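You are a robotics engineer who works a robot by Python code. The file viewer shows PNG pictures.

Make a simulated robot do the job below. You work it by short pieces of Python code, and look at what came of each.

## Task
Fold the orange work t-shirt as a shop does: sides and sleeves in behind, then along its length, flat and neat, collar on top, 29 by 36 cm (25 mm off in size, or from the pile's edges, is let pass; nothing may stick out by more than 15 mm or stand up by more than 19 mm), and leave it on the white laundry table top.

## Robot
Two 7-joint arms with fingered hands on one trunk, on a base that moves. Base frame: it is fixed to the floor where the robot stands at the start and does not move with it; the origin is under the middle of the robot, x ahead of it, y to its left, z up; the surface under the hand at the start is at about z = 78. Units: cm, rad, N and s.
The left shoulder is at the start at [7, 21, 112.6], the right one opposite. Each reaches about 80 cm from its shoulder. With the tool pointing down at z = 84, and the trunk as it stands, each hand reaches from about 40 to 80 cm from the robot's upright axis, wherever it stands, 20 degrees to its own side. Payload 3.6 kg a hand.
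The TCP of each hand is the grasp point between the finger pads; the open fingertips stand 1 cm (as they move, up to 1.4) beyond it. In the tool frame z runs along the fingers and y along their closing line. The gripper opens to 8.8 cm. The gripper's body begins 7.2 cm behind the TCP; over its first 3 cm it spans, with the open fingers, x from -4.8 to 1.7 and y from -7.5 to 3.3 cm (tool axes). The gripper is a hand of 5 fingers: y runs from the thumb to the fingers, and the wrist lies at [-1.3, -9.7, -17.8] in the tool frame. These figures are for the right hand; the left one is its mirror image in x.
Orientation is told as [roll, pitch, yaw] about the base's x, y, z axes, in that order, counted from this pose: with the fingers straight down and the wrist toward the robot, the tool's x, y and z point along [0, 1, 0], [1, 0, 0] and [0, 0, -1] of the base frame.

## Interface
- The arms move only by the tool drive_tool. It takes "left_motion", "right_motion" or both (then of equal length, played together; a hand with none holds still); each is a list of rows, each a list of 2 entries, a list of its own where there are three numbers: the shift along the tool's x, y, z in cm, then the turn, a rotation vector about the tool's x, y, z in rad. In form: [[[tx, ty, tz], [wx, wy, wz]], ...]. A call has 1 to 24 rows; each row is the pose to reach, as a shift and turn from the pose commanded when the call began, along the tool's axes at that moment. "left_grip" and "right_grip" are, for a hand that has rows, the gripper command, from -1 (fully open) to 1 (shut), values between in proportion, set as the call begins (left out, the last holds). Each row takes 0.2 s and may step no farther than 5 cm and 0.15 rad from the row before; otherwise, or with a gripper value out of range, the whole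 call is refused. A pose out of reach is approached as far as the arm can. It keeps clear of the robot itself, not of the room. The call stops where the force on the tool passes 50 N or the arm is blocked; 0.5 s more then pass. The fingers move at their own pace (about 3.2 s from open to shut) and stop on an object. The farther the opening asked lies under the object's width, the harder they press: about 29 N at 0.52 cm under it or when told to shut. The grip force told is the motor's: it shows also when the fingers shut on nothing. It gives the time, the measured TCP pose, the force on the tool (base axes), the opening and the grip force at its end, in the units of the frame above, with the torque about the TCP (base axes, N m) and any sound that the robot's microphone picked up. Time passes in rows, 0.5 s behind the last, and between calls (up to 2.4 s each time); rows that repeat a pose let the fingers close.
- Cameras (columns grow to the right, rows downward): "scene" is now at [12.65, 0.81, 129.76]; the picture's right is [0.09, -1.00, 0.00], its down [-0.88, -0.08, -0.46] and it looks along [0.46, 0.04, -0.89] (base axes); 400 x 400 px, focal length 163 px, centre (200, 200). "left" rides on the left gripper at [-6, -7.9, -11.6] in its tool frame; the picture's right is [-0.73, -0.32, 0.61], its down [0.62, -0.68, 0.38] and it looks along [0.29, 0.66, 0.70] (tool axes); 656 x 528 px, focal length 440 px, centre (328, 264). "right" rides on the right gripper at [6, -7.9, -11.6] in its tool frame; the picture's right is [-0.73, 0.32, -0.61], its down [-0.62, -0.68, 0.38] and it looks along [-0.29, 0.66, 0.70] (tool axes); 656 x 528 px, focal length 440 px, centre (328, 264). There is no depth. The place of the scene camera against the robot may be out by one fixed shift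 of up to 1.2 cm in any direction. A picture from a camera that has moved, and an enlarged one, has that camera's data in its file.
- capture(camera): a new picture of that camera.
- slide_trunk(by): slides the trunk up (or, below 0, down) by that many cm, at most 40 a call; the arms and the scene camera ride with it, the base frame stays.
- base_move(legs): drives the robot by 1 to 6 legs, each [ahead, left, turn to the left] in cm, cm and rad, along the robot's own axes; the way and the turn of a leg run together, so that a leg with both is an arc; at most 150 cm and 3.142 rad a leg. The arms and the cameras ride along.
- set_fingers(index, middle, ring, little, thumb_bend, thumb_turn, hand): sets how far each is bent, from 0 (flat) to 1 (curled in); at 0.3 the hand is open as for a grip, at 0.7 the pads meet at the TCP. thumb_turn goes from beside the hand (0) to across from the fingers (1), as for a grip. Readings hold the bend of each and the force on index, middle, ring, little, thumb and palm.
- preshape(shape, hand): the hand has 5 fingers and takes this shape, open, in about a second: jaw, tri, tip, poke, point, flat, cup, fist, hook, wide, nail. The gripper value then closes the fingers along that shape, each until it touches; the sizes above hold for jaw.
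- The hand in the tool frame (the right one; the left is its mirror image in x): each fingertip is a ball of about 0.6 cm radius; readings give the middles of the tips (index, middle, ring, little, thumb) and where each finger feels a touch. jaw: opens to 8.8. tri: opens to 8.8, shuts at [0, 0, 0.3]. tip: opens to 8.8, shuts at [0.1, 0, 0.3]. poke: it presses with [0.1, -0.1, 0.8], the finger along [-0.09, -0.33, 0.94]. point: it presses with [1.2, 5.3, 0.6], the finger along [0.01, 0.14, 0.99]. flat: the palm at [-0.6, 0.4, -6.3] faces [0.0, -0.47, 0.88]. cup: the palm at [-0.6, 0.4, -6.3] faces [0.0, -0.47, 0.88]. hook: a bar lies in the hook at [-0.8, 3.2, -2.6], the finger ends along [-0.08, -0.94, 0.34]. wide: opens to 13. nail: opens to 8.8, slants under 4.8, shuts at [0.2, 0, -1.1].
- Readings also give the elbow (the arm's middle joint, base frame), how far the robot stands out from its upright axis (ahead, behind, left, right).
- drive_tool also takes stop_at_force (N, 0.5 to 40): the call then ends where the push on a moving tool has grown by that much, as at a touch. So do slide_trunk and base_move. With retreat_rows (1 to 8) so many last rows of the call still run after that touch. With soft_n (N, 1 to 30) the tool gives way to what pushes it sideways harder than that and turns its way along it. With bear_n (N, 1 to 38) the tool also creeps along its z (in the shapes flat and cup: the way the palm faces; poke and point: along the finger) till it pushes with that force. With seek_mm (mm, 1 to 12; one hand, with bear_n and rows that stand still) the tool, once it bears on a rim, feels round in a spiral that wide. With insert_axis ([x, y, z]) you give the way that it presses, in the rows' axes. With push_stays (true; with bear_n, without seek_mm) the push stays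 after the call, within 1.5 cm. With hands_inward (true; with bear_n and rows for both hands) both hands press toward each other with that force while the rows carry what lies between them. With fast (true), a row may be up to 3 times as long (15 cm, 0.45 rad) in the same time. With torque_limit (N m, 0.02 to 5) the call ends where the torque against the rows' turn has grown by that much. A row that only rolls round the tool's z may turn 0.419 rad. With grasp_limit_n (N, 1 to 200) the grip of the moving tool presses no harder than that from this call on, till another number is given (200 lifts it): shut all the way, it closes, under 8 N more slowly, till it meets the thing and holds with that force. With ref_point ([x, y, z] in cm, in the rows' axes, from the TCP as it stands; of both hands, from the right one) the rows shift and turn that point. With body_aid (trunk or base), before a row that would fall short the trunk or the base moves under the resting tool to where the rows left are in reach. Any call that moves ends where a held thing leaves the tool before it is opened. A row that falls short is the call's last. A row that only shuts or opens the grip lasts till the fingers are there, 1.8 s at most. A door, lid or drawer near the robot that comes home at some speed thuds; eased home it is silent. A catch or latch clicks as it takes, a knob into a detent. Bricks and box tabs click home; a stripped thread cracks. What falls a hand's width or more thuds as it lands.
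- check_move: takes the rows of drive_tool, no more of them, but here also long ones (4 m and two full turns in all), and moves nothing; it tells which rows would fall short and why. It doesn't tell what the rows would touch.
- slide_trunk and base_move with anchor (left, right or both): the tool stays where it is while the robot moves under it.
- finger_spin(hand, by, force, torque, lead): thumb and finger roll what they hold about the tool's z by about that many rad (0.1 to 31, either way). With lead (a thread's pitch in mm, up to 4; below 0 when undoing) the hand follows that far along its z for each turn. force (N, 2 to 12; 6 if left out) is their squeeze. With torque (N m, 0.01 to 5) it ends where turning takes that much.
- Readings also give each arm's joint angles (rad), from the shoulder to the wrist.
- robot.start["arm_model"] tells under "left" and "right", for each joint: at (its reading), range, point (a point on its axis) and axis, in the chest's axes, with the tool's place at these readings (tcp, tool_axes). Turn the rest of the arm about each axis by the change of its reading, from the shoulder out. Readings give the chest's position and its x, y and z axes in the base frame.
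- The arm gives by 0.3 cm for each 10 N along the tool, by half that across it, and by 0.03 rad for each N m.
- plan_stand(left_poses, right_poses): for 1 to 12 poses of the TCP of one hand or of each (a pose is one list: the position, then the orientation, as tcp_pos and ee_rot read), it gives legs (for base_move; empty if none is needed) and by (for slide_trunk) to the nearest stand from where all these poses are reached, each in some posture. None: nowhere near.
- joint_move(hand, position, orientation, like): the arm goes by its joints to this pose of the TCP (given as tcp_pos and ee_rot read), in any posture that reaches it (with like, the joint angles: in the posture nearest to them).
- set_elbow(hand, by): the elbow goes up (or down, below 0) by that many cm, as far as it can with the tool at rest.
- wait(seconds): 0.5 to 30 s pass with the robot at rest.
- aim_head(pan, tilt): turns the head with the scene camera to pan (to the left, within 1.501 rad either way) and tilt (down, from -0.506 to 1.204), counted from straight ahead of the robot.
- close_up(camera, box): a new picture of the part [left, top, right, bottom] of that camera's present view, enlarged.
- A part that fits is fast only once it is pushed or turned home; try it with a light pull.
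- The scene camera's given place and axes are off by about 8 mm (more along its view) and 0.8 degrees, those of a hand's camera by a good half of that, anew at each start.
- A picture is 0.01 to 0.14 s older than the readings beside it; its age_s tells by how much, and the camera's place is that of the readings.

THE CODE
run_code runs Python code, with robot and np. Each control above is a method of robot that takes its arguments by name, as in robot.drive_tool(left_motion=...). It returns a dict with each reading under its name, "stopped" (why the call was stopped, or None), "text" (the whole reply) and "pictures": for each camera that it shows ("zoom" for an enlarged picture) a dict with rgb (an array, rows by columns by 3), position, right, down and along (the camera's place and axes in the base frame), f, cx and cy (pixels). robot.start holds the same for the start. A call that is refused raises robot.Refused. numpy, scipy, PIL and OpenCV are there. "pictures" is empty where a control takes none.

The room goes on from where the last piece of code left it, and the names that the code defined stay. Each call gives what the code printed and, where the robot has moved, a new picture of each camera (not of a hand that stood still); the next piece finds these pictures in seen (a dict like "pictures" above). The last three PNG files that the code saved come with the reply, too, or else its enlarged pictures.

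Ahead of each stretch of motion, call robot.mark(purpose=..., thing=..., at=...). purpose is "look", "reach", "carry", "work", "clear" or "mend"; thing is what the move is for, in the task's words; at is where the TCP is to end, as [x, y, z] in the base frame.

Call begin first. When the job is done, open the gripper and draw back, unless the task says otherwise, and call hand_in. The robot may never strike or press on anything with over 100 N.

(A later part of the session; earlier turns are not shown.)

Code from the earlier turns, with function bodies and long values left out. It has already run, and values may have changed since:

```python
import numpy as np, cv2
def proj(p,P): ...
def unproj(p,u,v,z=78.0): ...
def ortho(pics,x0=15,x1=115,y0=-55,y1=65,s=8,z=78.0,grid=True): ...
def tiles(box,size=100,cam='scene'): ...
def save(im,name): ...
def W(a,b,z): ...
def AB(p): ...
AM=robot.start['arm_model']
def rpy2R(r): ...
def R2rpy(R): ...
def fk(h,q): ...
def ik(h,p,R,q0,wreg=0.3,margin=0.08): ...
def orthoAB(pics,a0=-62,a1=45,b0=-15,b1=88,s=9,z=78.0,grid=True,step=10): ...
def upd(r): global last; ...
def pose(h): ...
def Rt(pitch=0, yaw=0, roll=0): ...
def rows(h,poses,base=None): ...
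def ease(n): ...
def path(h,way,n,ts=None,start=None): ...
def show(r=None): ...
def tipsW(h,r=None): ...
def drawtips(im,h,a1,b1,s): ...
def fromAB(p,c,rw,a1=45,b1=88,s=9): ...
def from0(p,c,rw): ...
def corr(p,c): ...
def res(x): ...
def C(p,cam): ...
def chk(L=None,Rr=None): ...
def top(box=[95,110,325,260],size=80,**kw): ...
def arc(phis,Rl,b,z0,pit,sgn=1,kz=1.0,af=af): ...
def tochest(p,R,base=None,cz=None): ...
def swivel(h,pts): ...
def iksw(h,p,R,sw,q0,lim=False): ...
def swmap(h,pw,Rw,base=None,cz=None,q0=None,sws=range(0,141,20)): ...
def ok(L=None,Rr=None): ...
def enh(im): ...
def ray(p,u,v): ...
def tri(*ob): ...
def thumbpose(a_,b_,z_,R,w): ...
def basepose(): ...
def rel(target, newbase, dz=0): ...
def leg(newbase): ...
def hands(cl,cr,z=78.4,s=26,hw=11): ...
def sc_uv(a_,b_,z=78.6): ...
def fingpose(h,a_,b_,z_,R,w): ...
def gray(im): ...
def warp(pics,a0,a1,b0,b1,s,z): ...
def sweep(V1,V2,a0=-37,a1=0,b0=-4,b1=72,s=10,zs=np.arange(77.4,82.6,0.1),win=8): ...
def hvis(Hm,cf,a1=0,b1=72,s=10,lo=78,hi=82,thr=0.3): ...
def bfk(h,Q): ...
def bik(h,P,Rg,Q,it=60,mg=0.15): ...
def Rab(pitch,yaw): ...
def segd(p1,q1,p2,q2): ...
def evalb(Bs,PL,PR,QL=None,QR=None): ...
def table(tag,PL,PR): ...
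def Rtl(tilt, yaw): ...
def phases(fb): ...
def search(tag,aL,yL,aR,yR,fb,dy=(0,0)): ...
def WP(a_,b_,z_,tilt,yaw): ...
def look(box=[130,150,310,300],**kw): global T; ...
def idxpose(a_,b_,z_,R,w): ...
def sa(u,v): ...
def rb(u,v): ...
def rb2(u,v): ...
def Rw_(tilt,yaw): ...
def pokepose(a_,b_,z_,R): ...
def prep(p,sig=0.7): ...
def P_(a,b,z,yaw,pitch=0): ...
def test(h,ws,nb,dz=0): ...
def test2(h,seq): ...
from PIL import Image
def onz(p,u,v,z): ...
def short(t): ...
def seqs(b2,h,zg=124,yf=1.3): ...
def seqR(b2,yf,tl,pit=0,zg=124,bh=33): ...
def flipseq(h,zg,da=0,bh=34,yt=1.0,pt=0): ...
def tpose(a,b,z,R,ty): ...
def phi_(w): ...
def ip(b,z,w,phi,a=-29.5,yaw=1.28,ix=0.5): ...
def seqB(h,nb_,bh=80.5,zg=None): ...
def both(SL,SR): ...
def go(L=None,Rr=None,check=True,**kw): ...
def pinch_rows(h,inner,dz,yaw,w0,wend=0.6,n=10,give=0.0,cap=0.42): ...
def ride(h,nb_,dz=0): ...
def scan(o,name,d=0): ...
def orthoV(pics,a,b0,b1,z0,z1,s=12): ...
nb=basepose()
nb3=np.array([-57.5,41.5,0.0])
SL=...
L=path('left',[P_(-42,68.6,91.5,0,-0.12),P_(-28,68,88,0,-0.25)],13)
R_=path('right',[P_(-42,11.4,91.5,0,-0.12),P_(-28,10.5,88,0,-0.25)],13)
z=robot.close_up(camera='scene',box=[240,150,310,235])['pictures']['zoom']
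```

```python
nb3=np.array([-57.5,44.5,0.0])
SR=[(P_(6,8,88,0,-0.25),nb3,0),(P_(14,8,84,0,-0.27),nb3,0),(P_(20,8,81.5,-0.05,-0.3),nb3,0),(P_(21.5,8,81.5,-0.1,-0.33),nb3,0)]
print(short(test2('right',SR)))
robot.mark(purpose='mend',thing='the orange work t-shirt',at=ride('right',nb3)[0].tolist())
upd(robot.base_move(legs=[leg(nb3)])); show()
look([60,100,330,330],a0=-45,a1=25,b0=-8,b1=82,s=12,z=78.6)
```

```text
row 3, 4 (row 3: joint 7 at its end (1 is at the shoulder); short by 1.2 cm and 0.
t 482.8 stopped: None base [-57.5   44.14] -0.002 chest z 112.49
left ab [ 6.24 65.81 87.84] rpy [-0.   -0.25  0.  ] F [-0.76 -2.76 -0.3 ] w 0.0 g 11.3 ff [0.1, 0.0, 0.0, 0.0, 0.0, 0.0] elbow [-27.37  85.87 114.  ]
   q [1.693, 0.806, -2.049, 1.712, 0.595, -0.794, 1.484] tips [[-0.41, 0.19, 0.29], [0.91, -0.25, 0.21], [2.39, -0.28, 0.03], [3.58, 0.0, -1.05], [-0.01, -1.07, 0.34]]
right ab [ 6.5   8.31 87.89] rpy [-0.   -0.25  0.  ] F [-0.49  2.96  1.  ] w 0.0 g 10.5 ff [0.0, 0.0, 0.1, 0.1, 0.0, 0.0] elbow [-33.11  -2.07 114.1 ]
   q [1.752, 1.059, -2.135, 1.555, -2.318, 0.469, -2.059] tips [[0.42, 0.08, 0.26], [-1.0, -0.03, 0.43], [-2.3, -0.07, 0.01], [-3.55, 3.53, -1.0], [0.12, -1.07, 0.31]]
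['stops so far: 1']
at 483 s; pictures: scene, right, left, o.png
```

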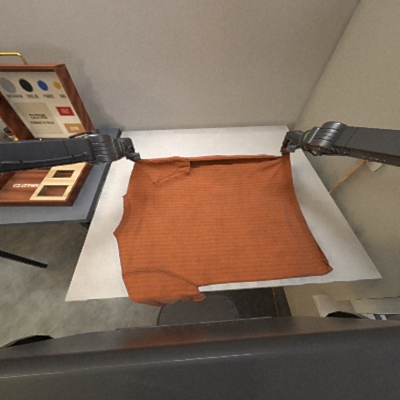

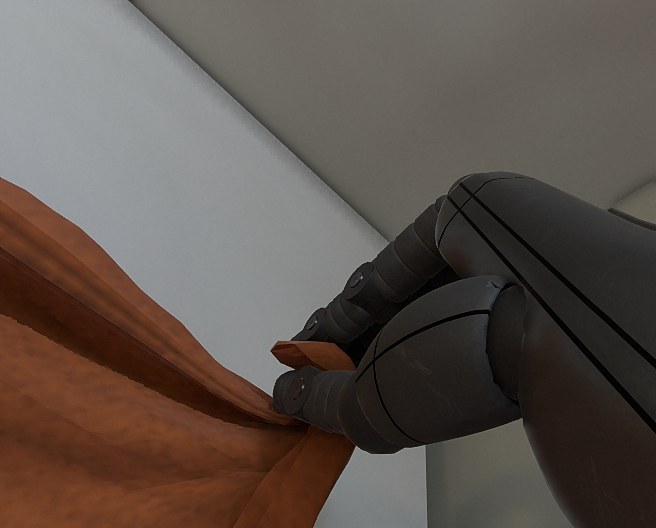

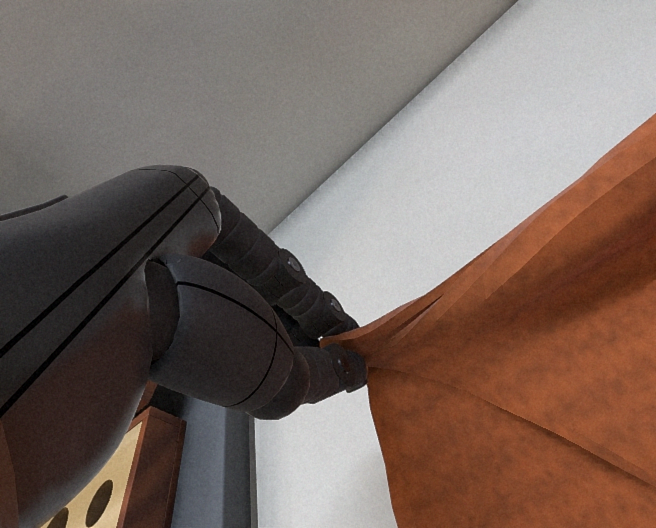

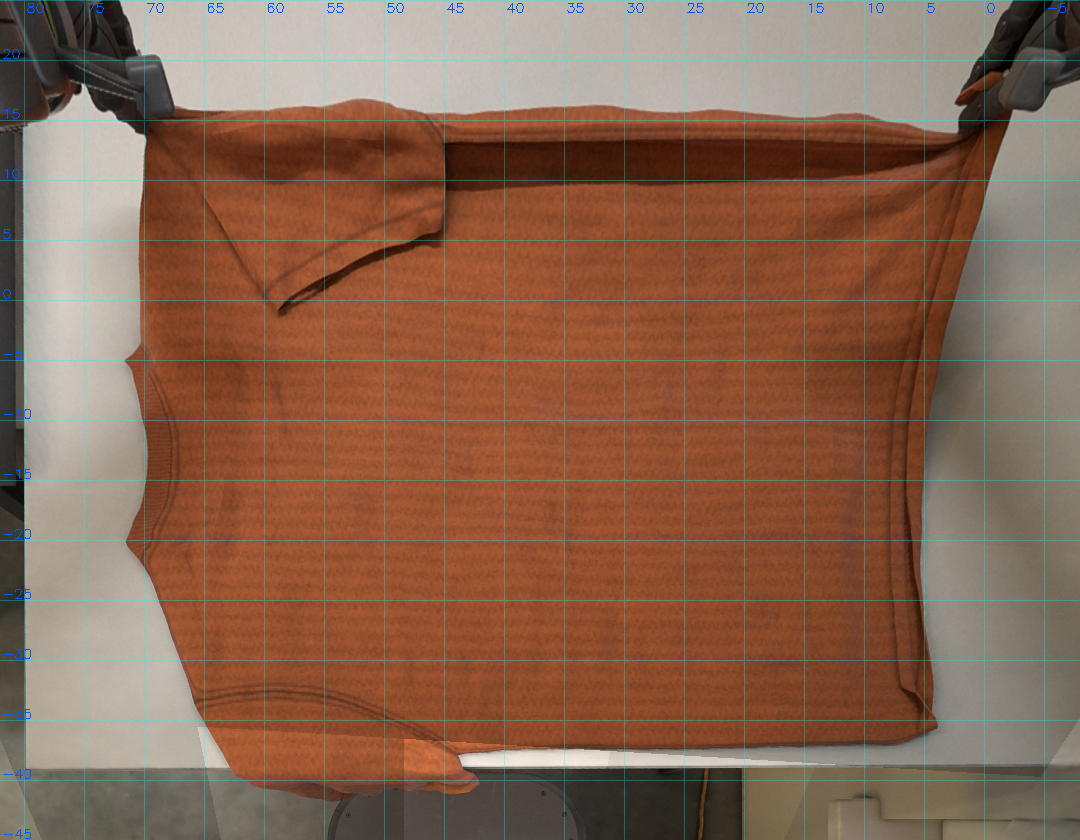

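```python
L=path('left',[P_(8.6,65.3,84.5,0,-0.2),P_(10,64.8,81,0,-0.1)],8)
R_=path('right',[P_(10,8.2,84.5,-0.25,-0.2),P_(12,8.2,80.8,-0.5,-0.1)],8)
robot.mark(purpose='carry',thing='far edge of the orange work t-shirt',at=W(12,8.2,80.8).tolist())
go(L,R_); show()
look([60,100,330,330],a0=-45,a1=25,b0=-8,b1=82,s=12,z=78.6)
hands((4,62),(8,8),z=79.0,s=26,hw=11)
```

```text
['every row is in reach']
t 485.0 stopped: None base [-57.49  44.14] -0.002 chest z 112.32
left ab [10.   64.78 81.01] rpy [-0.  -0.1  0. ] F [-0.3  -0.66 -0.1 ] w 0.0 g 11.3 ff [0.1, 0.1, 0.0, 0.0, 0.1, 0.0] elbow [-23.41  80.35 111.6 ]
   q [1.597, 0.583, -2.11, 1.326, 0.895, -0.621, 1.285] tips [[-0.41, 0.19, 0.29], [0.84, -0.42, 0.16], [2.39, -0.28, 0.03], [3.58, 0.0, -1.05], [-0.01, -1.07, 0.34]]
right ab [11.99  8.24 80.78] rpy [ 0.  -0.1 -0.5] F [-0.97  0.95  0.5 ] w 0.0 g 11.2 ff [0.0, 0.0, 0.0, 0.0, 0.0, 0.0] elbow [-24.85   6.2  109.9 ]
   q [1.527, 0.679, -2.044, 1.066, -2.176, 0.757, -1.777] tips [[0.42, 0.08, 0.26], [-1.0, -0.03, 0.43], [-2.3, -0.07, 0.01], [-3.55, 3.53, -1.0], [0.12, -1.07, 0.31]]
["left joints allow a turn about the tool's z of: [0.349, -1.571]", "right joints allow a turn about the tool's z of: [0.873, -0.349]", 'stops so far: 1']
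at 485 s; pictures: scene, right, left, o.png, h.png
```

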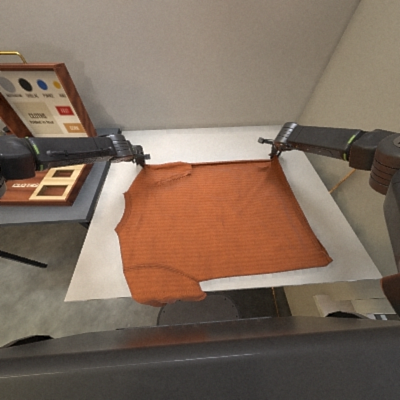

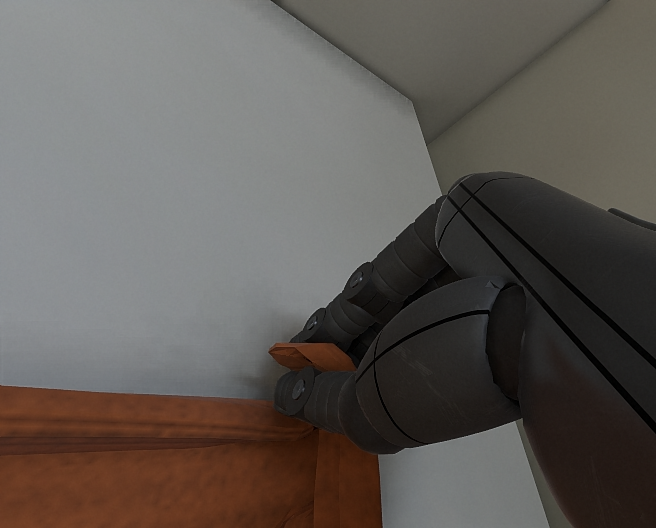

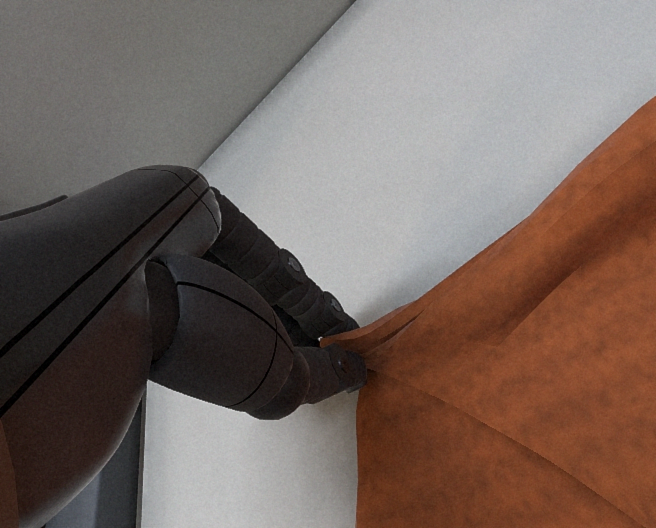

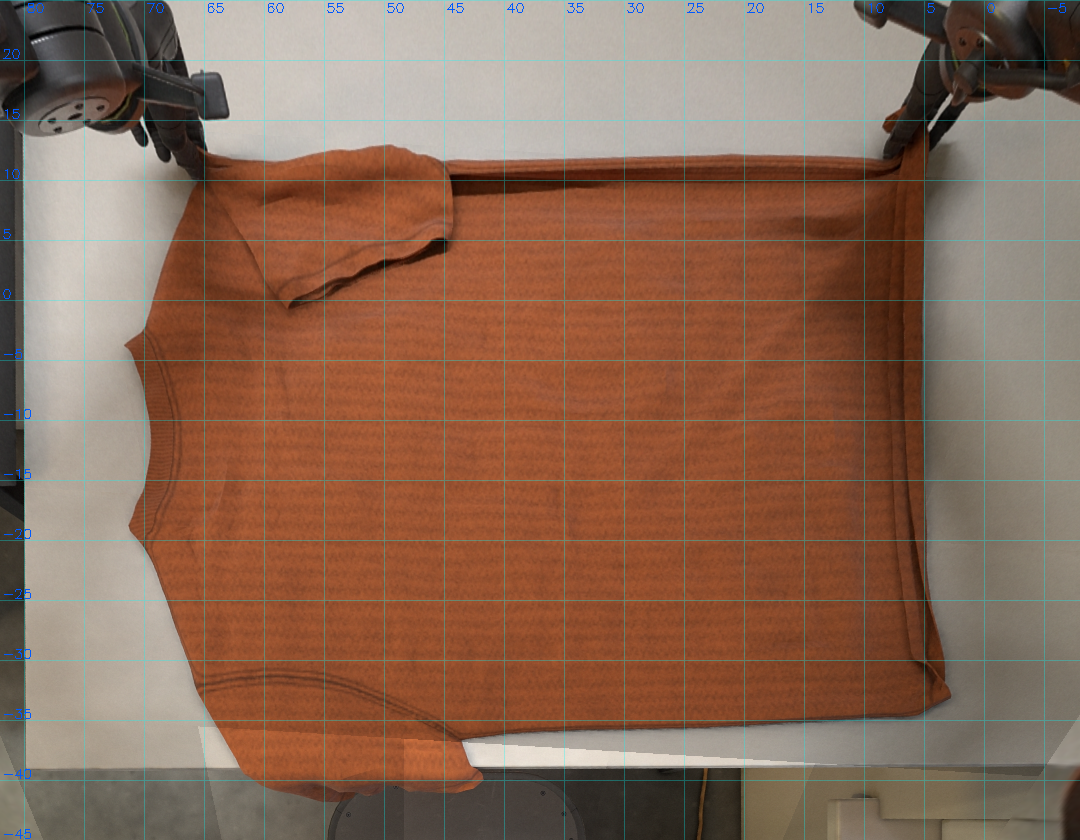

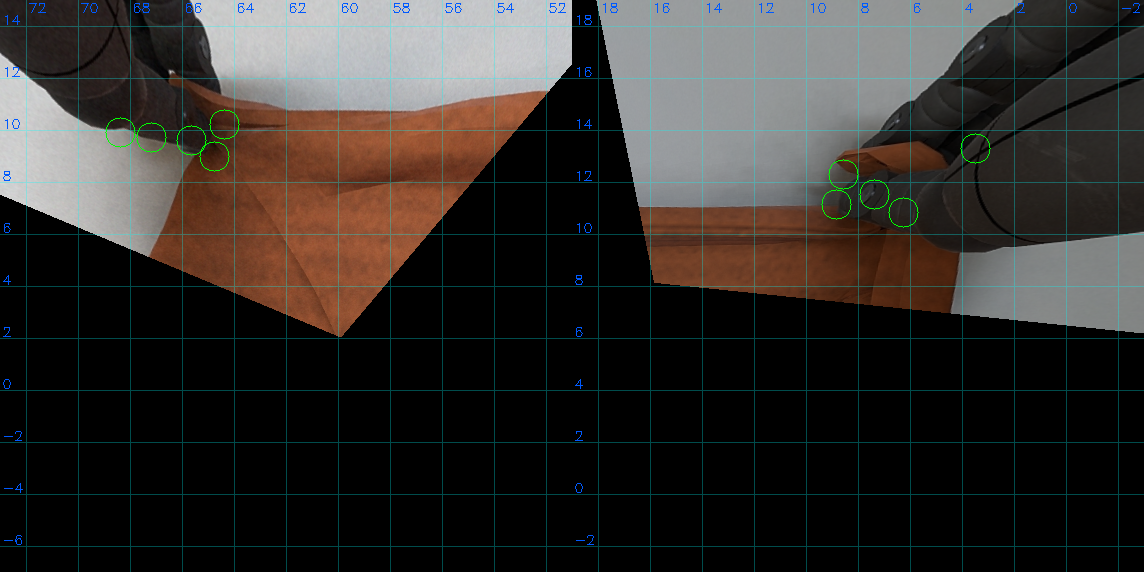

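```python
pl,pr=pose('left'),pose('right')
L=[pl]*5+path('left',[P_(9.5,64.5,85,-0.1,-0.05),P_(5,60,87,-0.4,0),P_(1.5,57.5,85,-0.6,0)],11,ts=[0,0.35,0.7,1])
R_=[pr]*5+path('right',[P_(11.7,7.5,84,-0.55,-0.05),P_(8,6.5,86,-0.7,0)],11,ts=[0,0.5,1])
robot.mark(purpose='reach',thing='far sleeve cuff of the orange work t-shirt',at=W(1.5,57.5,85).tolist())
go(L,R_,left_grip=1-4.6/4.4,right_grip=1-4.6/4.4); show()
look([60,100,330,330],a0=-45,a1=25,b0=-8,b1=82,s=12,z=78.6)
hands((2,56),(8,7),z=78.8,s=32,hw=9)
```

```text
['every row is in reach']
t 490.5 stopped: None base [-57.49  44.14] -0.002 chest z 112.53
left ab [ 1.47 57.49 85.04] rpy [ 0.01  0.   -0.6 ] F [ 0.13  0.43 -0.3 ] w 4.55 g 0.1 ff [0.1, 0.0, 0.1, 0.0, 0.0, 0.0] elbow [-25.02  82.71 115.3 ]
   q [1.74, 0.672, -2.121, 1.63, 1.321, -0.527, 0.555] tips [[-0.45, 2.87, 0.27], [1.04, 2.87, 0.37], [2.29, 2.9, 0.07], [3.58, 3.13, -0.95], [0.01, -2.99, 0.25]]
right ab [ 7.92  6.57 86.07] rpy [ 0.   -0.01 -0.7 ] F [-0.89  0.46  0.4 ] w 4.62 g 0.1 ff [0.0, 0.0, 0.1, 0.1, 0.0, 0.1] elbow [-27.09   3.19 113.4 ]
   q [1.665, 0.805, -2.026, 1.271, -2.08, 1.021, -1.707] tips [[0.53, 2.96, 0.25], [-0.99, 2.89, 0.26], [-2.26, 2.93, -0.01], [-3.59, 3.09, -1.02], [-0.02, -3.02, 0.27]]
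["left joints allow a turn about the tool's z of: [0.0, -2.094]", "right joints allow a turn about the tool's z of: [0.873, -0.698]", 'stops so far: 1']
at 490 s; pictures: scene, right, left, o.png, h.png
```

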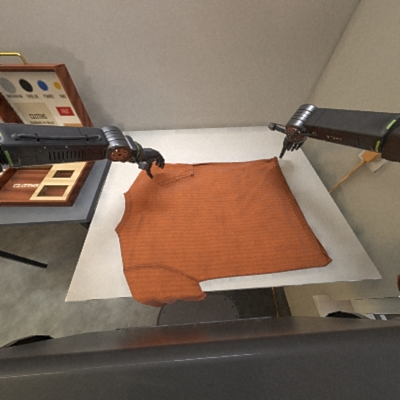

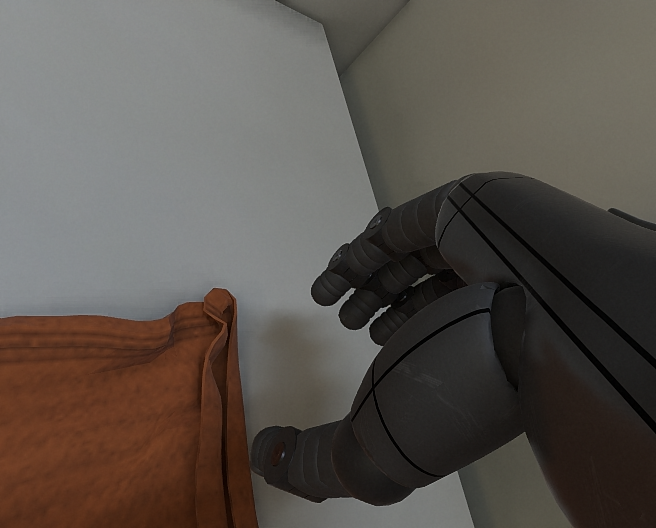

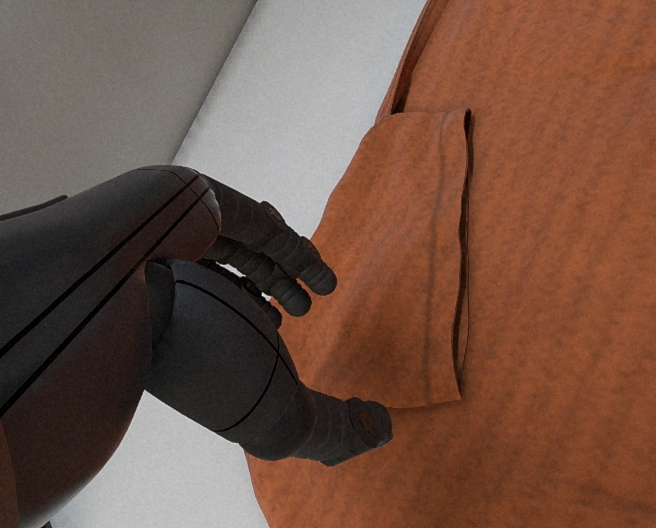

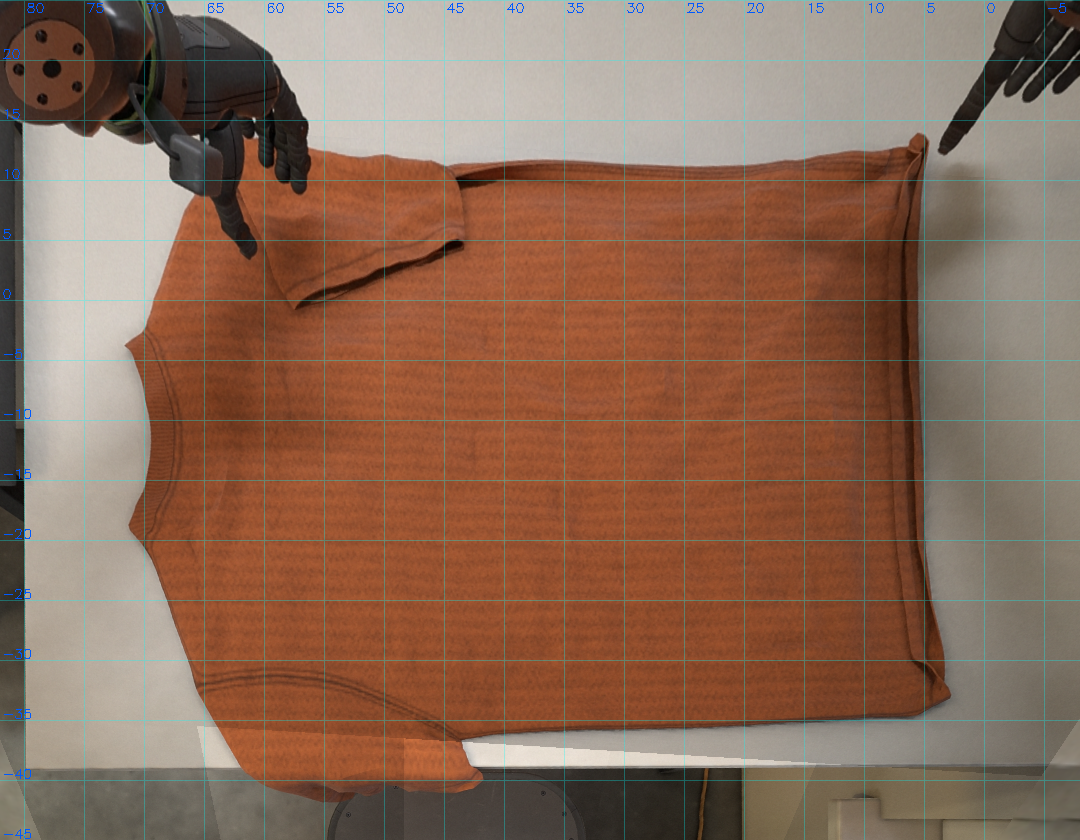

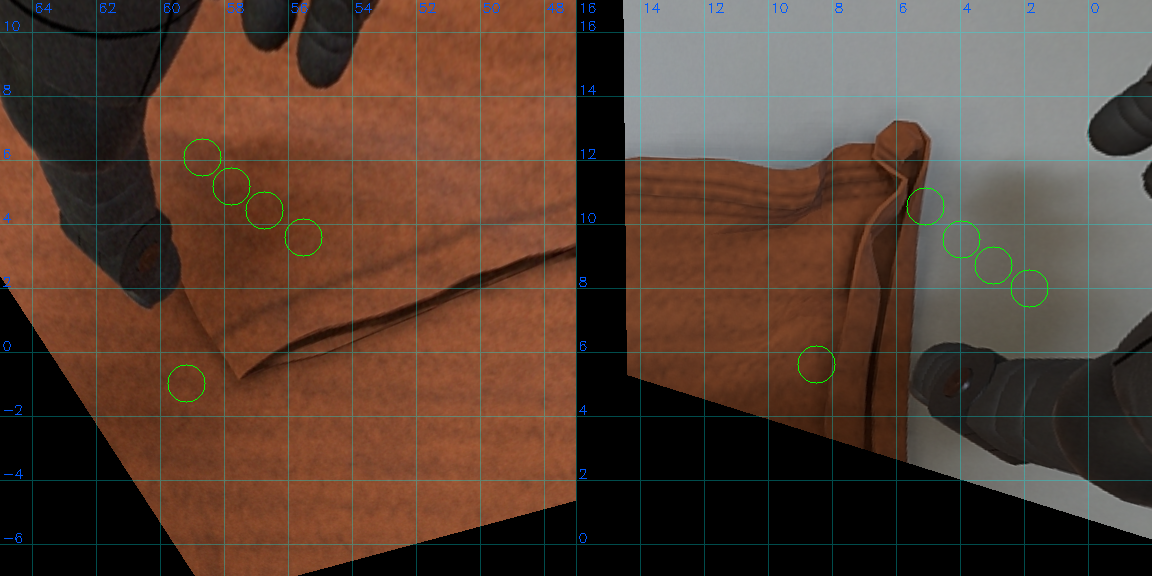

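```python
zr=robot.close_up(camera='right',box=[120,260,300,440])['pictures']['zoom']
zl=robot.close_up(camera='left',box=[360,270,520,430])['pictures']['zoom']
zs=robot.close_up(camera='scene',box=[255,145,295,185])['pictures']['zoom']
zs2=robot.close_up(camera='scene',box=[150,160,200,200])['pictures']['zoom']
def big(p,h=700): 
    im=enh(p['rgb']); return np.array(Image.fromarray(im).resize((int(h*im.shape[1]/im.shape[0]),h),Image.LANCZOS))
save(np.hstack([big(zr),big(zs)]),'a.png'); save(np.hstack([big(zl),big(zs2)]),'b.png')
print(zr['rgb'].shape,zs['rgb'].shape,zl['rgb'].shape,zs2['rgb'].shape)
```

```text
(528, 656, 3) (400, 400, 3) (528, 656, 3) (400, 400, 3)
at 490 s; pictures: a.png, b.png
```

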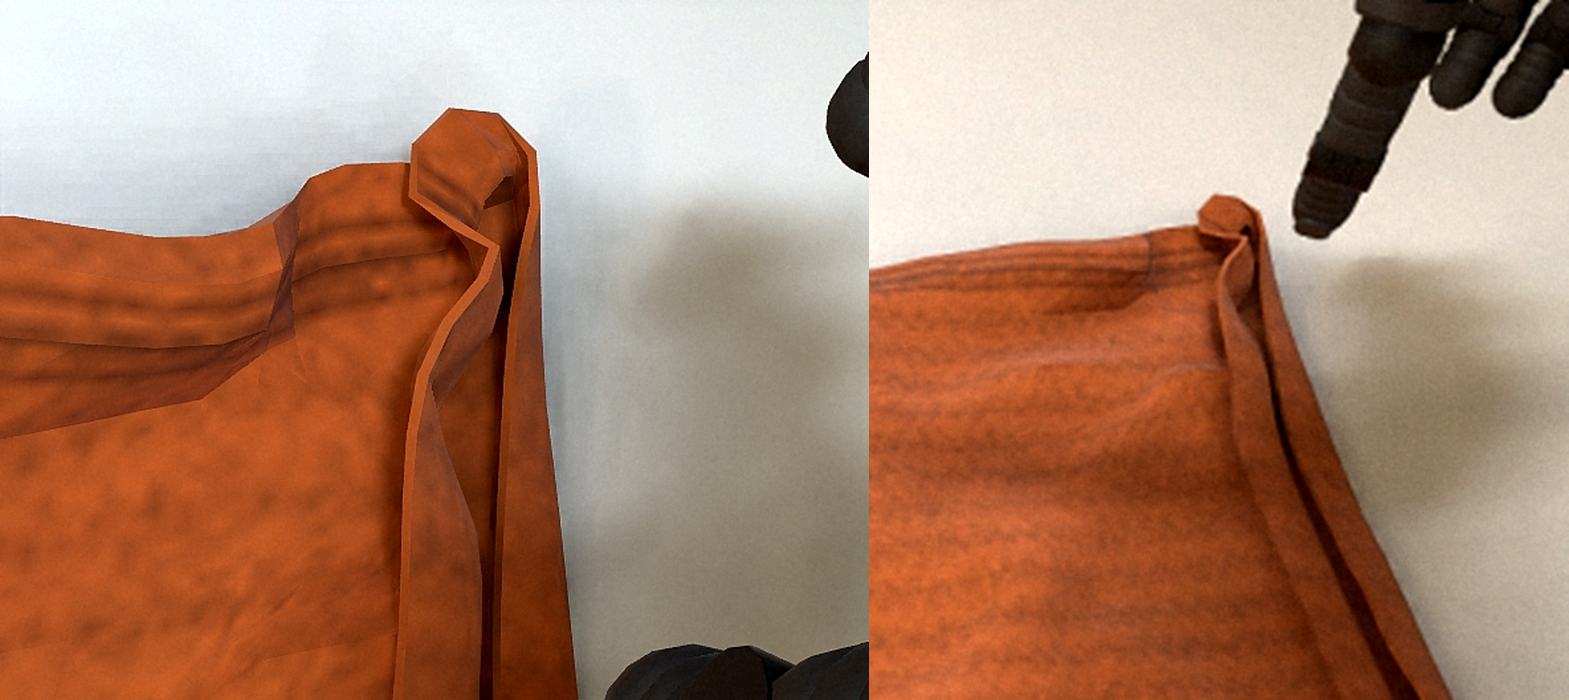

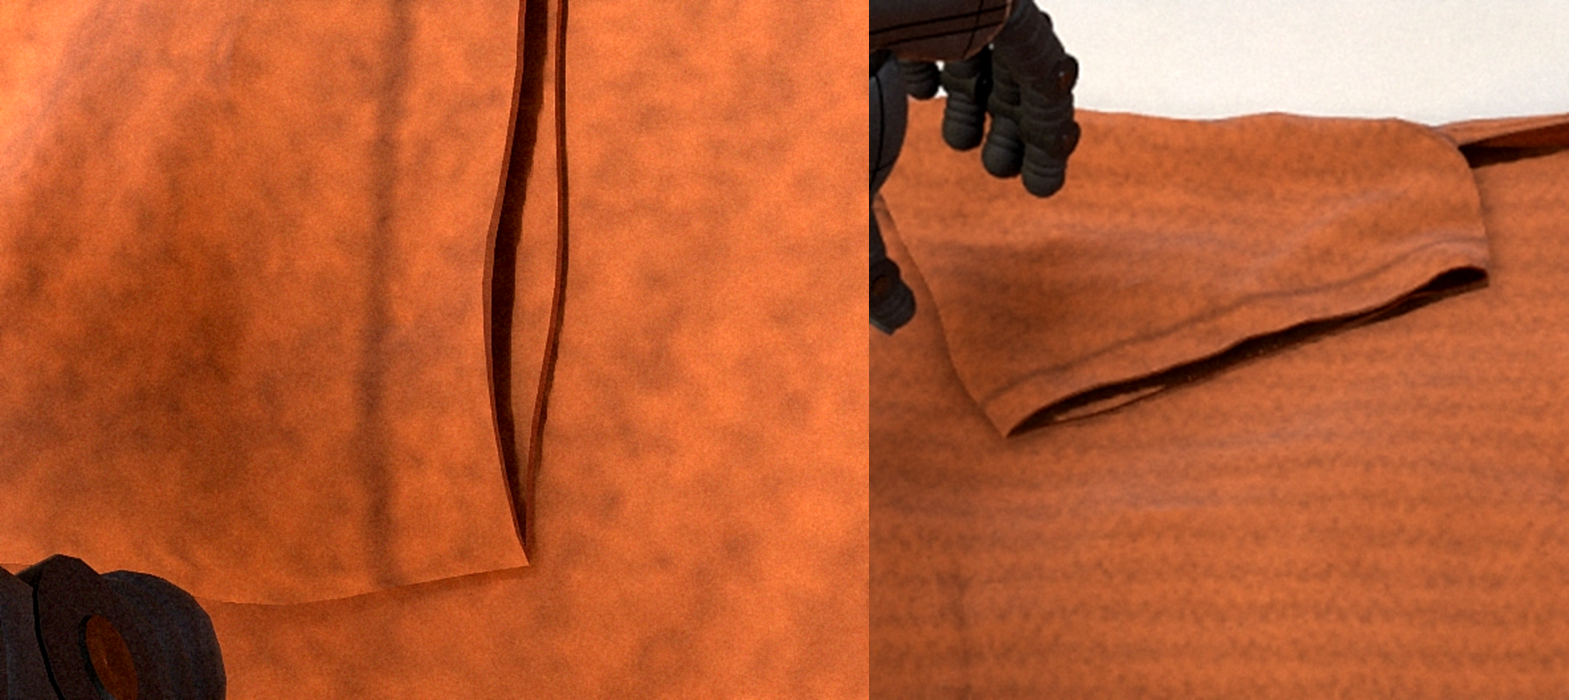

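```python
print(tri((C(zl,'left'),398.2,427.6),(C(zs2,'scene'),79.4,249.1)))
print(np.array(AM['left']['range']).T, np.array(AM['right']['range']).T)
nb=basepose()
def thp(a,b,z,yaw,pitch,w,h='right'):
    R=Rt(pitch,yaw); return (W(a,b,z)-R@np.array([0,-w/2-0.7,0.3]),R)
for yr in (-1.3,-1.1):
    print(yr,short(test2('right',[(thp(8.3,11,82,yr,-0.25,6),nb,0),(thp(8.3,10,79.1,yr,-0.25,6),nb,0),(thp(8.5,0,79.0,yr,-0.25,6),nb,0)])))
for yl in (-1.2,-1.0,-0.8,-0.6,-0.3,0):
    print(yl,short(test2('left',[(P_(1.3,55.5,82,yl),nb,0),(P_(1.3,55.5,79.3,yl),nb,0),(P_(-5,56,88,yl),nb,0),(P_(-12,56,86,yl),nb,0),(P_(-17,56,81,yl),nb,0)])))
```

```text
(array([-0.63, 57.51, 78.39]), [0.07, 0.07])
[[-1.15 -0.4  -2.57  0.03 -2.86 -1.41 -3.  ]
 [ 2.97  2.57  2.57  2.51  2.86  1.41  3.  ]] [[-1.15 -0.4  -2.57  0.03 -2.86 -1.41 -3.  ]
 [ 2.97  2.57  2.57  2.51  2.86  1.41  3.  ]]
-1.3 OK
-1.1 OK
-1.2 OK
-1.0 OK
-0.8 OK
-0.6 OK
-0.3 OK
0 OK
at 490 s; pictures: scene
```

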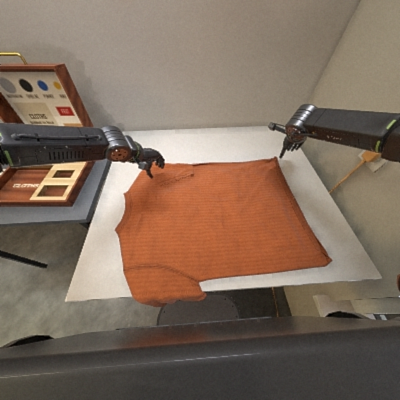

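```python
yr=-1.25
R1=path('right',[thp(8.0,11.2,83,-1.1,-0.18,5.5),thp(8.3,10.6,79.3,yr,-0.25,5.5)],9)
R2=path('right',[thp(8.4,5,79.1,yr,-0.25,5.5),thp(8.6,0.8,79.1,yr,-0.25,5.5),thp(8.8,-0.5,83,yr,-0.2,5.5)],14,start=R1[-1],ts=[0,0.42,0.75,1])
L1=path('left',[P_(1.9,55.8,82,-1.1),P_(1.9,55.7,79.35,-1.19)],9)
robot.mark(purpose='work',thing='hem of the orange work t-shirt',at=R2[-1][0].tolist())
go(L1+[L1[-1]]*14,R1+R2,left_grip=1-3.6/4.4,right_grip=1-5.5/4.4); show()
look([60,100,330,330],a0=-45,a1=25,b0=-8,b1=82,s=12,z=78.6)
hands((2,56),(8,4),z=78.6,s=32,hw=9)
```

```text
['every row is in reach']
t 495.6 stopped: None base [-57.48  44.14] -0.002 chest z 112.54
left ab [ 1.93 55.67 79.4 ] rpy [-0.   0.  -1.2] F [0.44 1.59 1.9 ] w 3.54 g 0.0 ff [0.1, 0.0, 0.0, 0.0, 0.1, 0.1] elbow [-23.78  80.18 107.5 ]
   q [1.408, 0.585, -1.806, 1.248, 2.021, -0.696, -0.803] tips [[-0.55, 2.38, 0.4], [0.88, 2.44, 0.33], [2.27, 2.53, 0.05], [3.63, 2.66, -0.99], [-0.03, -2.51, 0.18]]
right ab [ 9.88 -3.64 83.9 ] rpy [-0.   -0.2  -1.26] F [-0.67  0.39  0.2 ] w 5.43 g 0.2 ff [0.0, 0.0, 0.0, 0.0, 0.1, 0.0] elbow [-23.37   8.88 109.2 ]
   q [1.494, 0.578, -2.028, 0.705, -2.135, 1.157, -1.436] tips [[0.47, 3.28, 0.24], [-0.92, 3.49, 0.22], [-2.33, 3.46, 0.01], [-3.62, 3.4, -0.93], [0.07, -3.42, 0.31]]
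["left joints allow a turn about the tool's z of: [0.698, -0.175]", "right joints allow a turn about the tool's z of: [0.175, -1.047]", 'stops so far: 1']
at 496 s; pictures: scene, right, left, o.png, h.png
```

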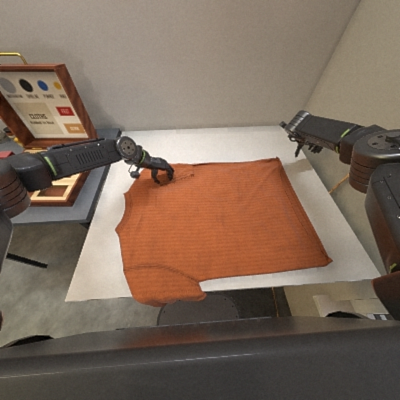

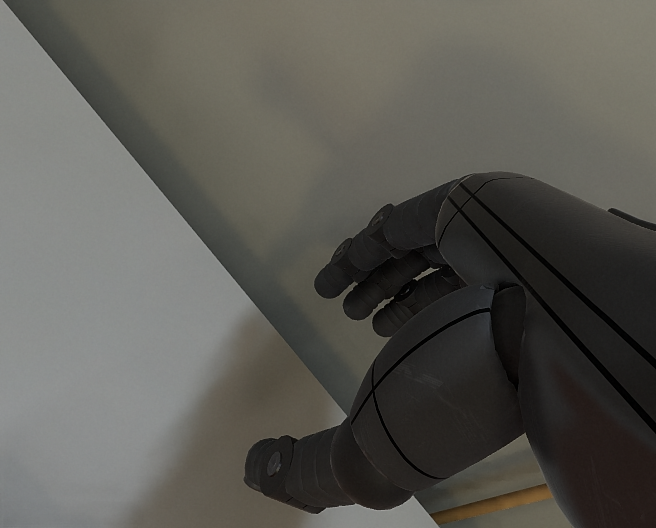

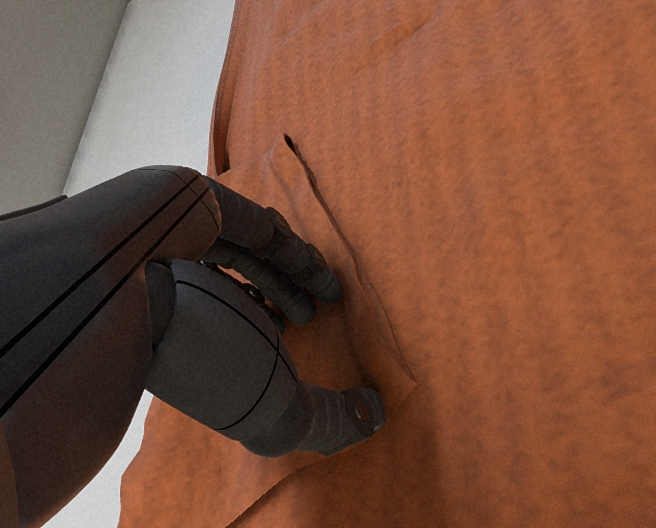

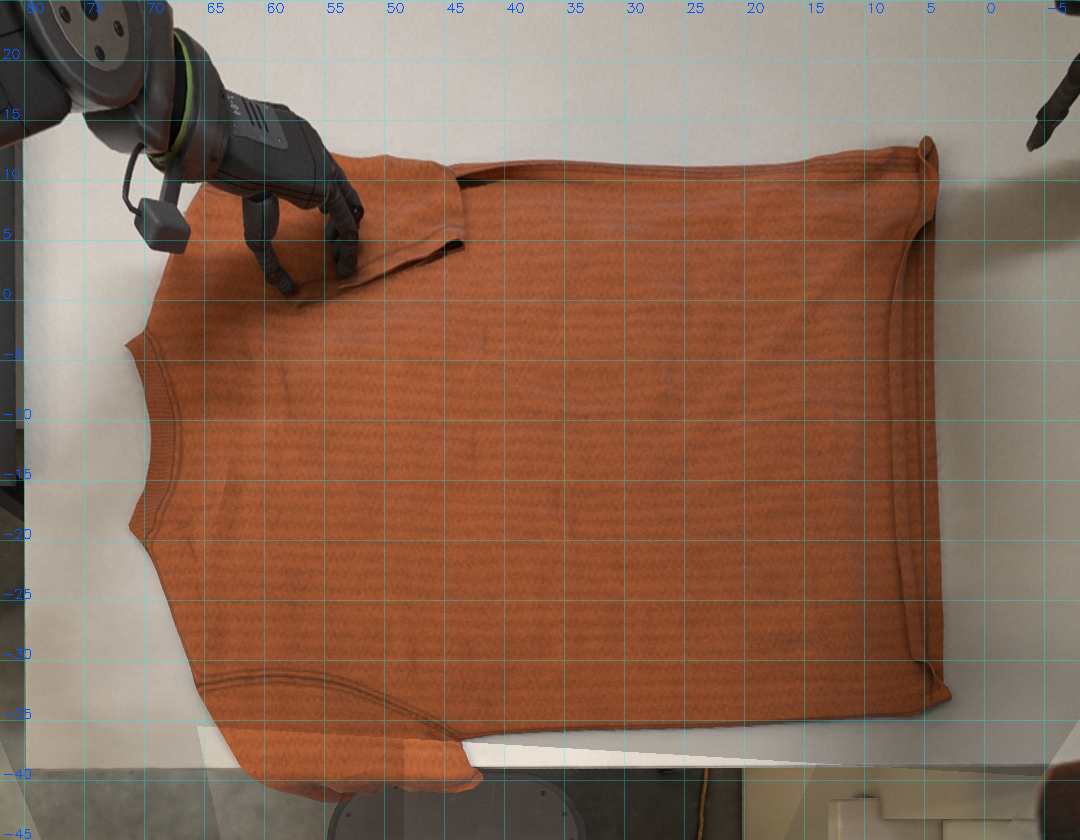

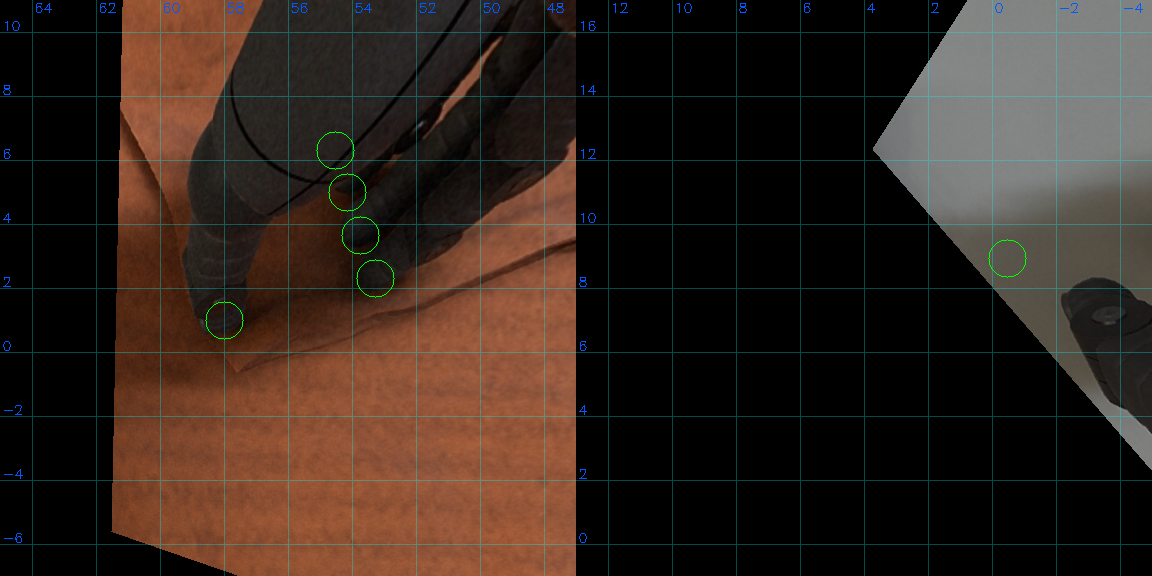

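```python
yr=-1.25
R1=path('right',[thp(8.5,3.5,83,yr,-0.25,5.5),thp(8.3,5.0,79.6,yr,-0.25,5.5)],6)
R2=path('right',[thp(6,5.0,79.1,yr,-0.25,5.5),thp(-8,4.9,79.05,-1.1,-0.25,5.5)],10,start=R1[-1])
robot.mark(purpose='work',thing='hem of the orange work t-shirt',at=R2[-1][0].tolist())
go(None,R1+R2); show()
look([230,130,345,290],a0=-40,a1=18,b0=-6,b1=30,s=18,z=78.6)
```

```text
['every row is in reach']
t 500.0 stopped: None base [-57.49  44.14] -0.002 chest z 112.76
left ab [ 1.91 55.69 79.38] rpy [-0.   0.  -1.2] F [0.25 0.35 1.6 ] w 3.72 g 0.0 ff [0.0, 0.0, 0.0, 0.0, 0.1, 0.0] elbow [-23.77  80.08 107.5 ]
   q [1.401, 0.583, -1.805, 1.239, 2.025, -0.696, -0.812] tips [[-0.45, 2.43, 0.35], [0.88, 2.44, 0.33], [2.27, 2.53, 0.05], [3.63, 2.66, -0.99], [-0.03, -2.51, 0.18]]
right ab [-6.55  1.94 80.27] rpy [ 0.   -0.26 -1.1 ] F [-0.51  0.02  0.6 ] w 5.45 g 0.0 ff [0.1, 0.0, 0.0, 0.1, 0.1, 0.1] elbow [-32.    -1.38 112.8 ]
   q [1.682, 1.009, -2.311, 1.82, -2.522, 1.422, -0.859] tips [[0.47, 3.28, 0.24], [-0.92, 3.49, 0.22], [-2.33, 3.46, 0.01], [-3.62, 3.4, -0.93], [0.07, -3.42, 0.31]]
["right joints allow a turn about the tool's z of: [0.524, -1.396]", 'stops so far: 1']
at 500 s; pictures: scene, right, o.png
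```

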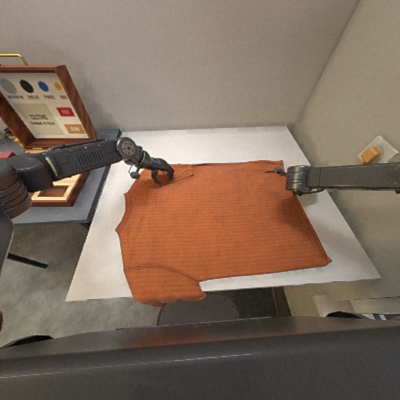

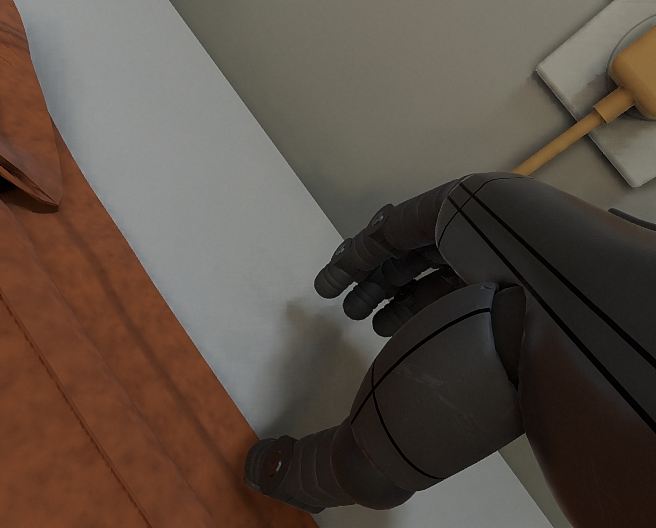

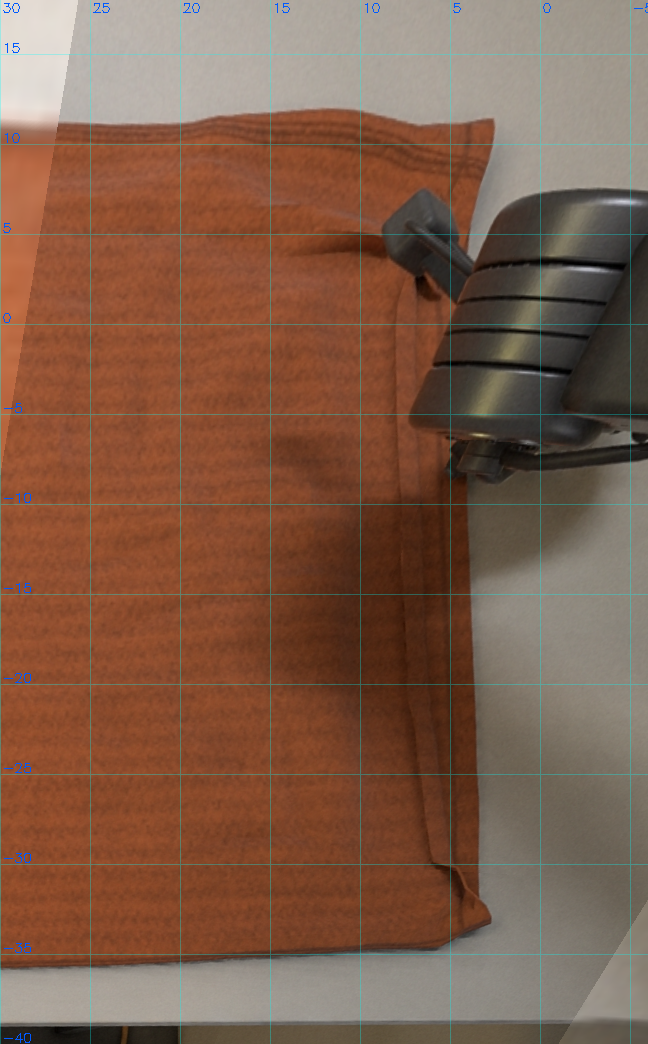

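```python
R1=path('right',[thp(-6,5.5,81.8,-1.05,-0.25,5.5),thp(3,7,82,-1.0,-0.25,5.5),thp(5.6,7.3,79.3,-1.0,-0.25,5.5)],11)
R2=path('right',[thp(4,7.3,79.0,-1.0,-0.25,5.5),thp(-6,7.2,79.0,-0.85,-0.25,5.5)],10,start=R1[-1])
robot.mark(purpose='work',thing='hem of the orange work t-shirt',at=R2[-1][0].tolist())
go(None,R1+R2); show()
look([230,130,345,290],a0=-40,a1=18,b0=-6,b1=30,s=18,z=78.6)
```

```text
['every row is in reach']
t 504.9 stopped: None base [-57.49  44.14] -0.002 chest z 112.51
left ab [ 1.91 55.69 79.4 ] rpy [-0.   0.  -1.2] F [0.26 0.25 1.5 ] w 3.68 g 0.0 ff [0.0, 0.1, 0.0, 0.0, 0.1, 0.0] elbow [-23.77  80.08 107.4 ]
   q [1.407, 0.585, -1.805, 1.246, 2.023, -0.698, -0.805] tips [[-0.45, 2.43, 0.35], [0.85, 2.41, 0.39], [2.27, 2.53, 0.05], [3.63, 2.66, -0.99], [-0.03, -2.51, 0.18]]
right ab [-3.74  4.79 80.14] rpy [ 0.   -0.24 -0.84] F [-0.31  0.66  0.8 ] w 5.6 g 0.1 ff [0.0, 0.1, 0.1, 0.0, 0.0, 0.0] elbow [-31.64  -1.11 113.  ]
   q [1.703, 0.993, -2.332, 1.827, -2.627, 1.257, -0.979] tips [[0.47, 3.28, 0.24], [-0.92, 3.49, 0.22], [-2.33, 3.46, 0.01], [-3.62, 3.4, -0.93], [0.07, -3.53, 0.27]]
["right joints allow a turn about the tool's z of: [1.396, -1.222]", 'stops so far: 1']
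at 505 s; pictures: scene, right, o.png
```

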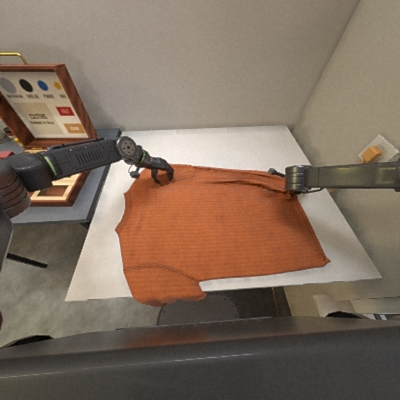

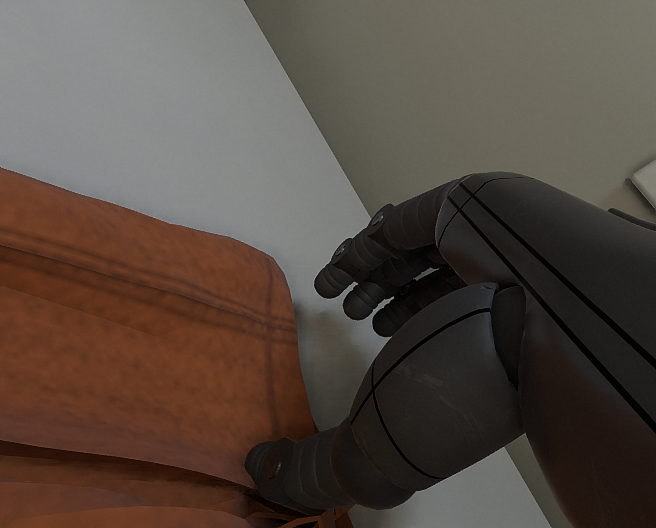

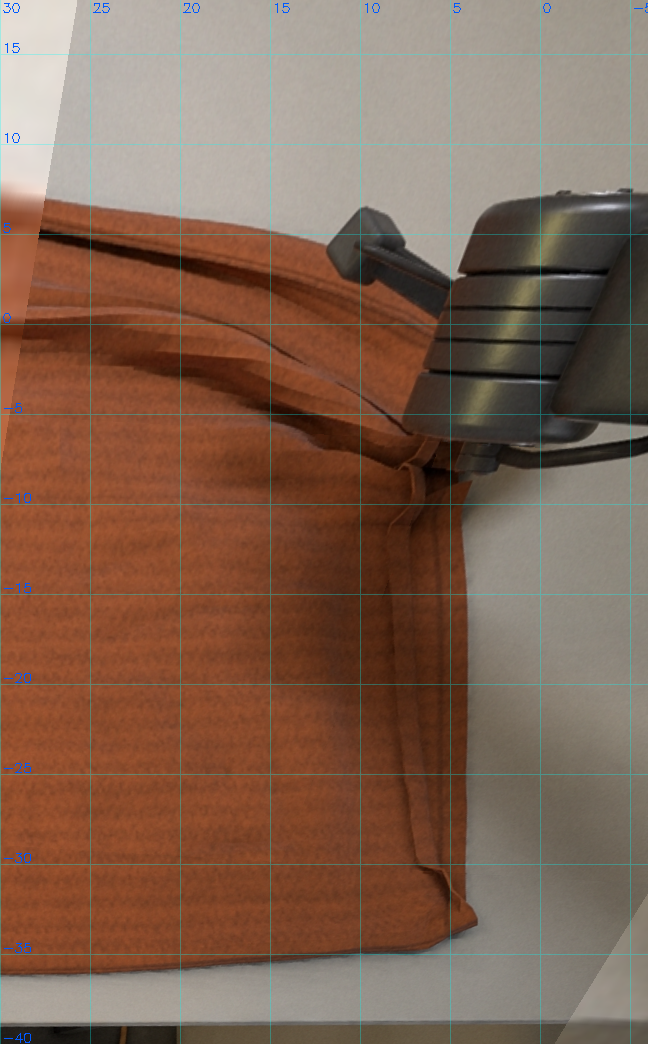

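```python
R2=path('right',[thp(-5.5,7.2,78.93,-0.85,-0.25,5.5),thp(6,6.9,78.93,-1.0,-0.25,5.5)],12,ts=[0,0.1,1])
robot.mark(purpose='mend',thing='hem of the orange work t-shirt',at=R2[-1][0].tolist())
go(None,R2); show()
look([60,100,345,330],a0=-45,a1=25,b0=-8,b1=82,s=12,z=78.6)
```

```text
['every row is in reach']
t 507.9 stopped: None base [-57.49  44.14] -0.002 chest z 112.51
left ab [ 1.93 55.71 79.39] rpy [-0.   0.  -1.2] F [0.54 0.39 1.6 ] w 3.65 g 0.0 ff [0.0, 0.0, 0.1, 0.0, 0.1, 0.0] elbow [-23.78  80.18 107.5 ]
   q [1.408, 0.586, -1.806, 1.248, 2.021, -0.696, -0.803] tips [[-0.6, 2.42, 0.24], [0.85, 2.41, 0.39], [2.27, 2.53, 0.05], [3.63, 2.66, -0.99], [-0.03, -2.51, 0.18]]
right ab [ 7.66  4.18 80.05] rpy [-0.   -0.25 -1.  ] F [-0.9  -0.05  0.9 ] w 5.56 g 0.0 ff [0.1, 0.0, 0.0, 0.0, 0.0, 0.0] elbow [-24.52   6.66 110.5 ]
   q [1.56, 0.656, -2.196, 1.189, -2.337, 1.141, -1.148] tips [[0.47, 3.28, 0.24], [-0.92, 3.49, 0.22], [-2.33, 3.46, 0.01], [-3.62, 3.4, -0.93], [0.07, -3.53, 0.27]]
["right joints allow a turn about the tool's z of: [0.698, -1.047]", 'stops so far: 1']
at 508 s; pictures: scene, right, o.png
```

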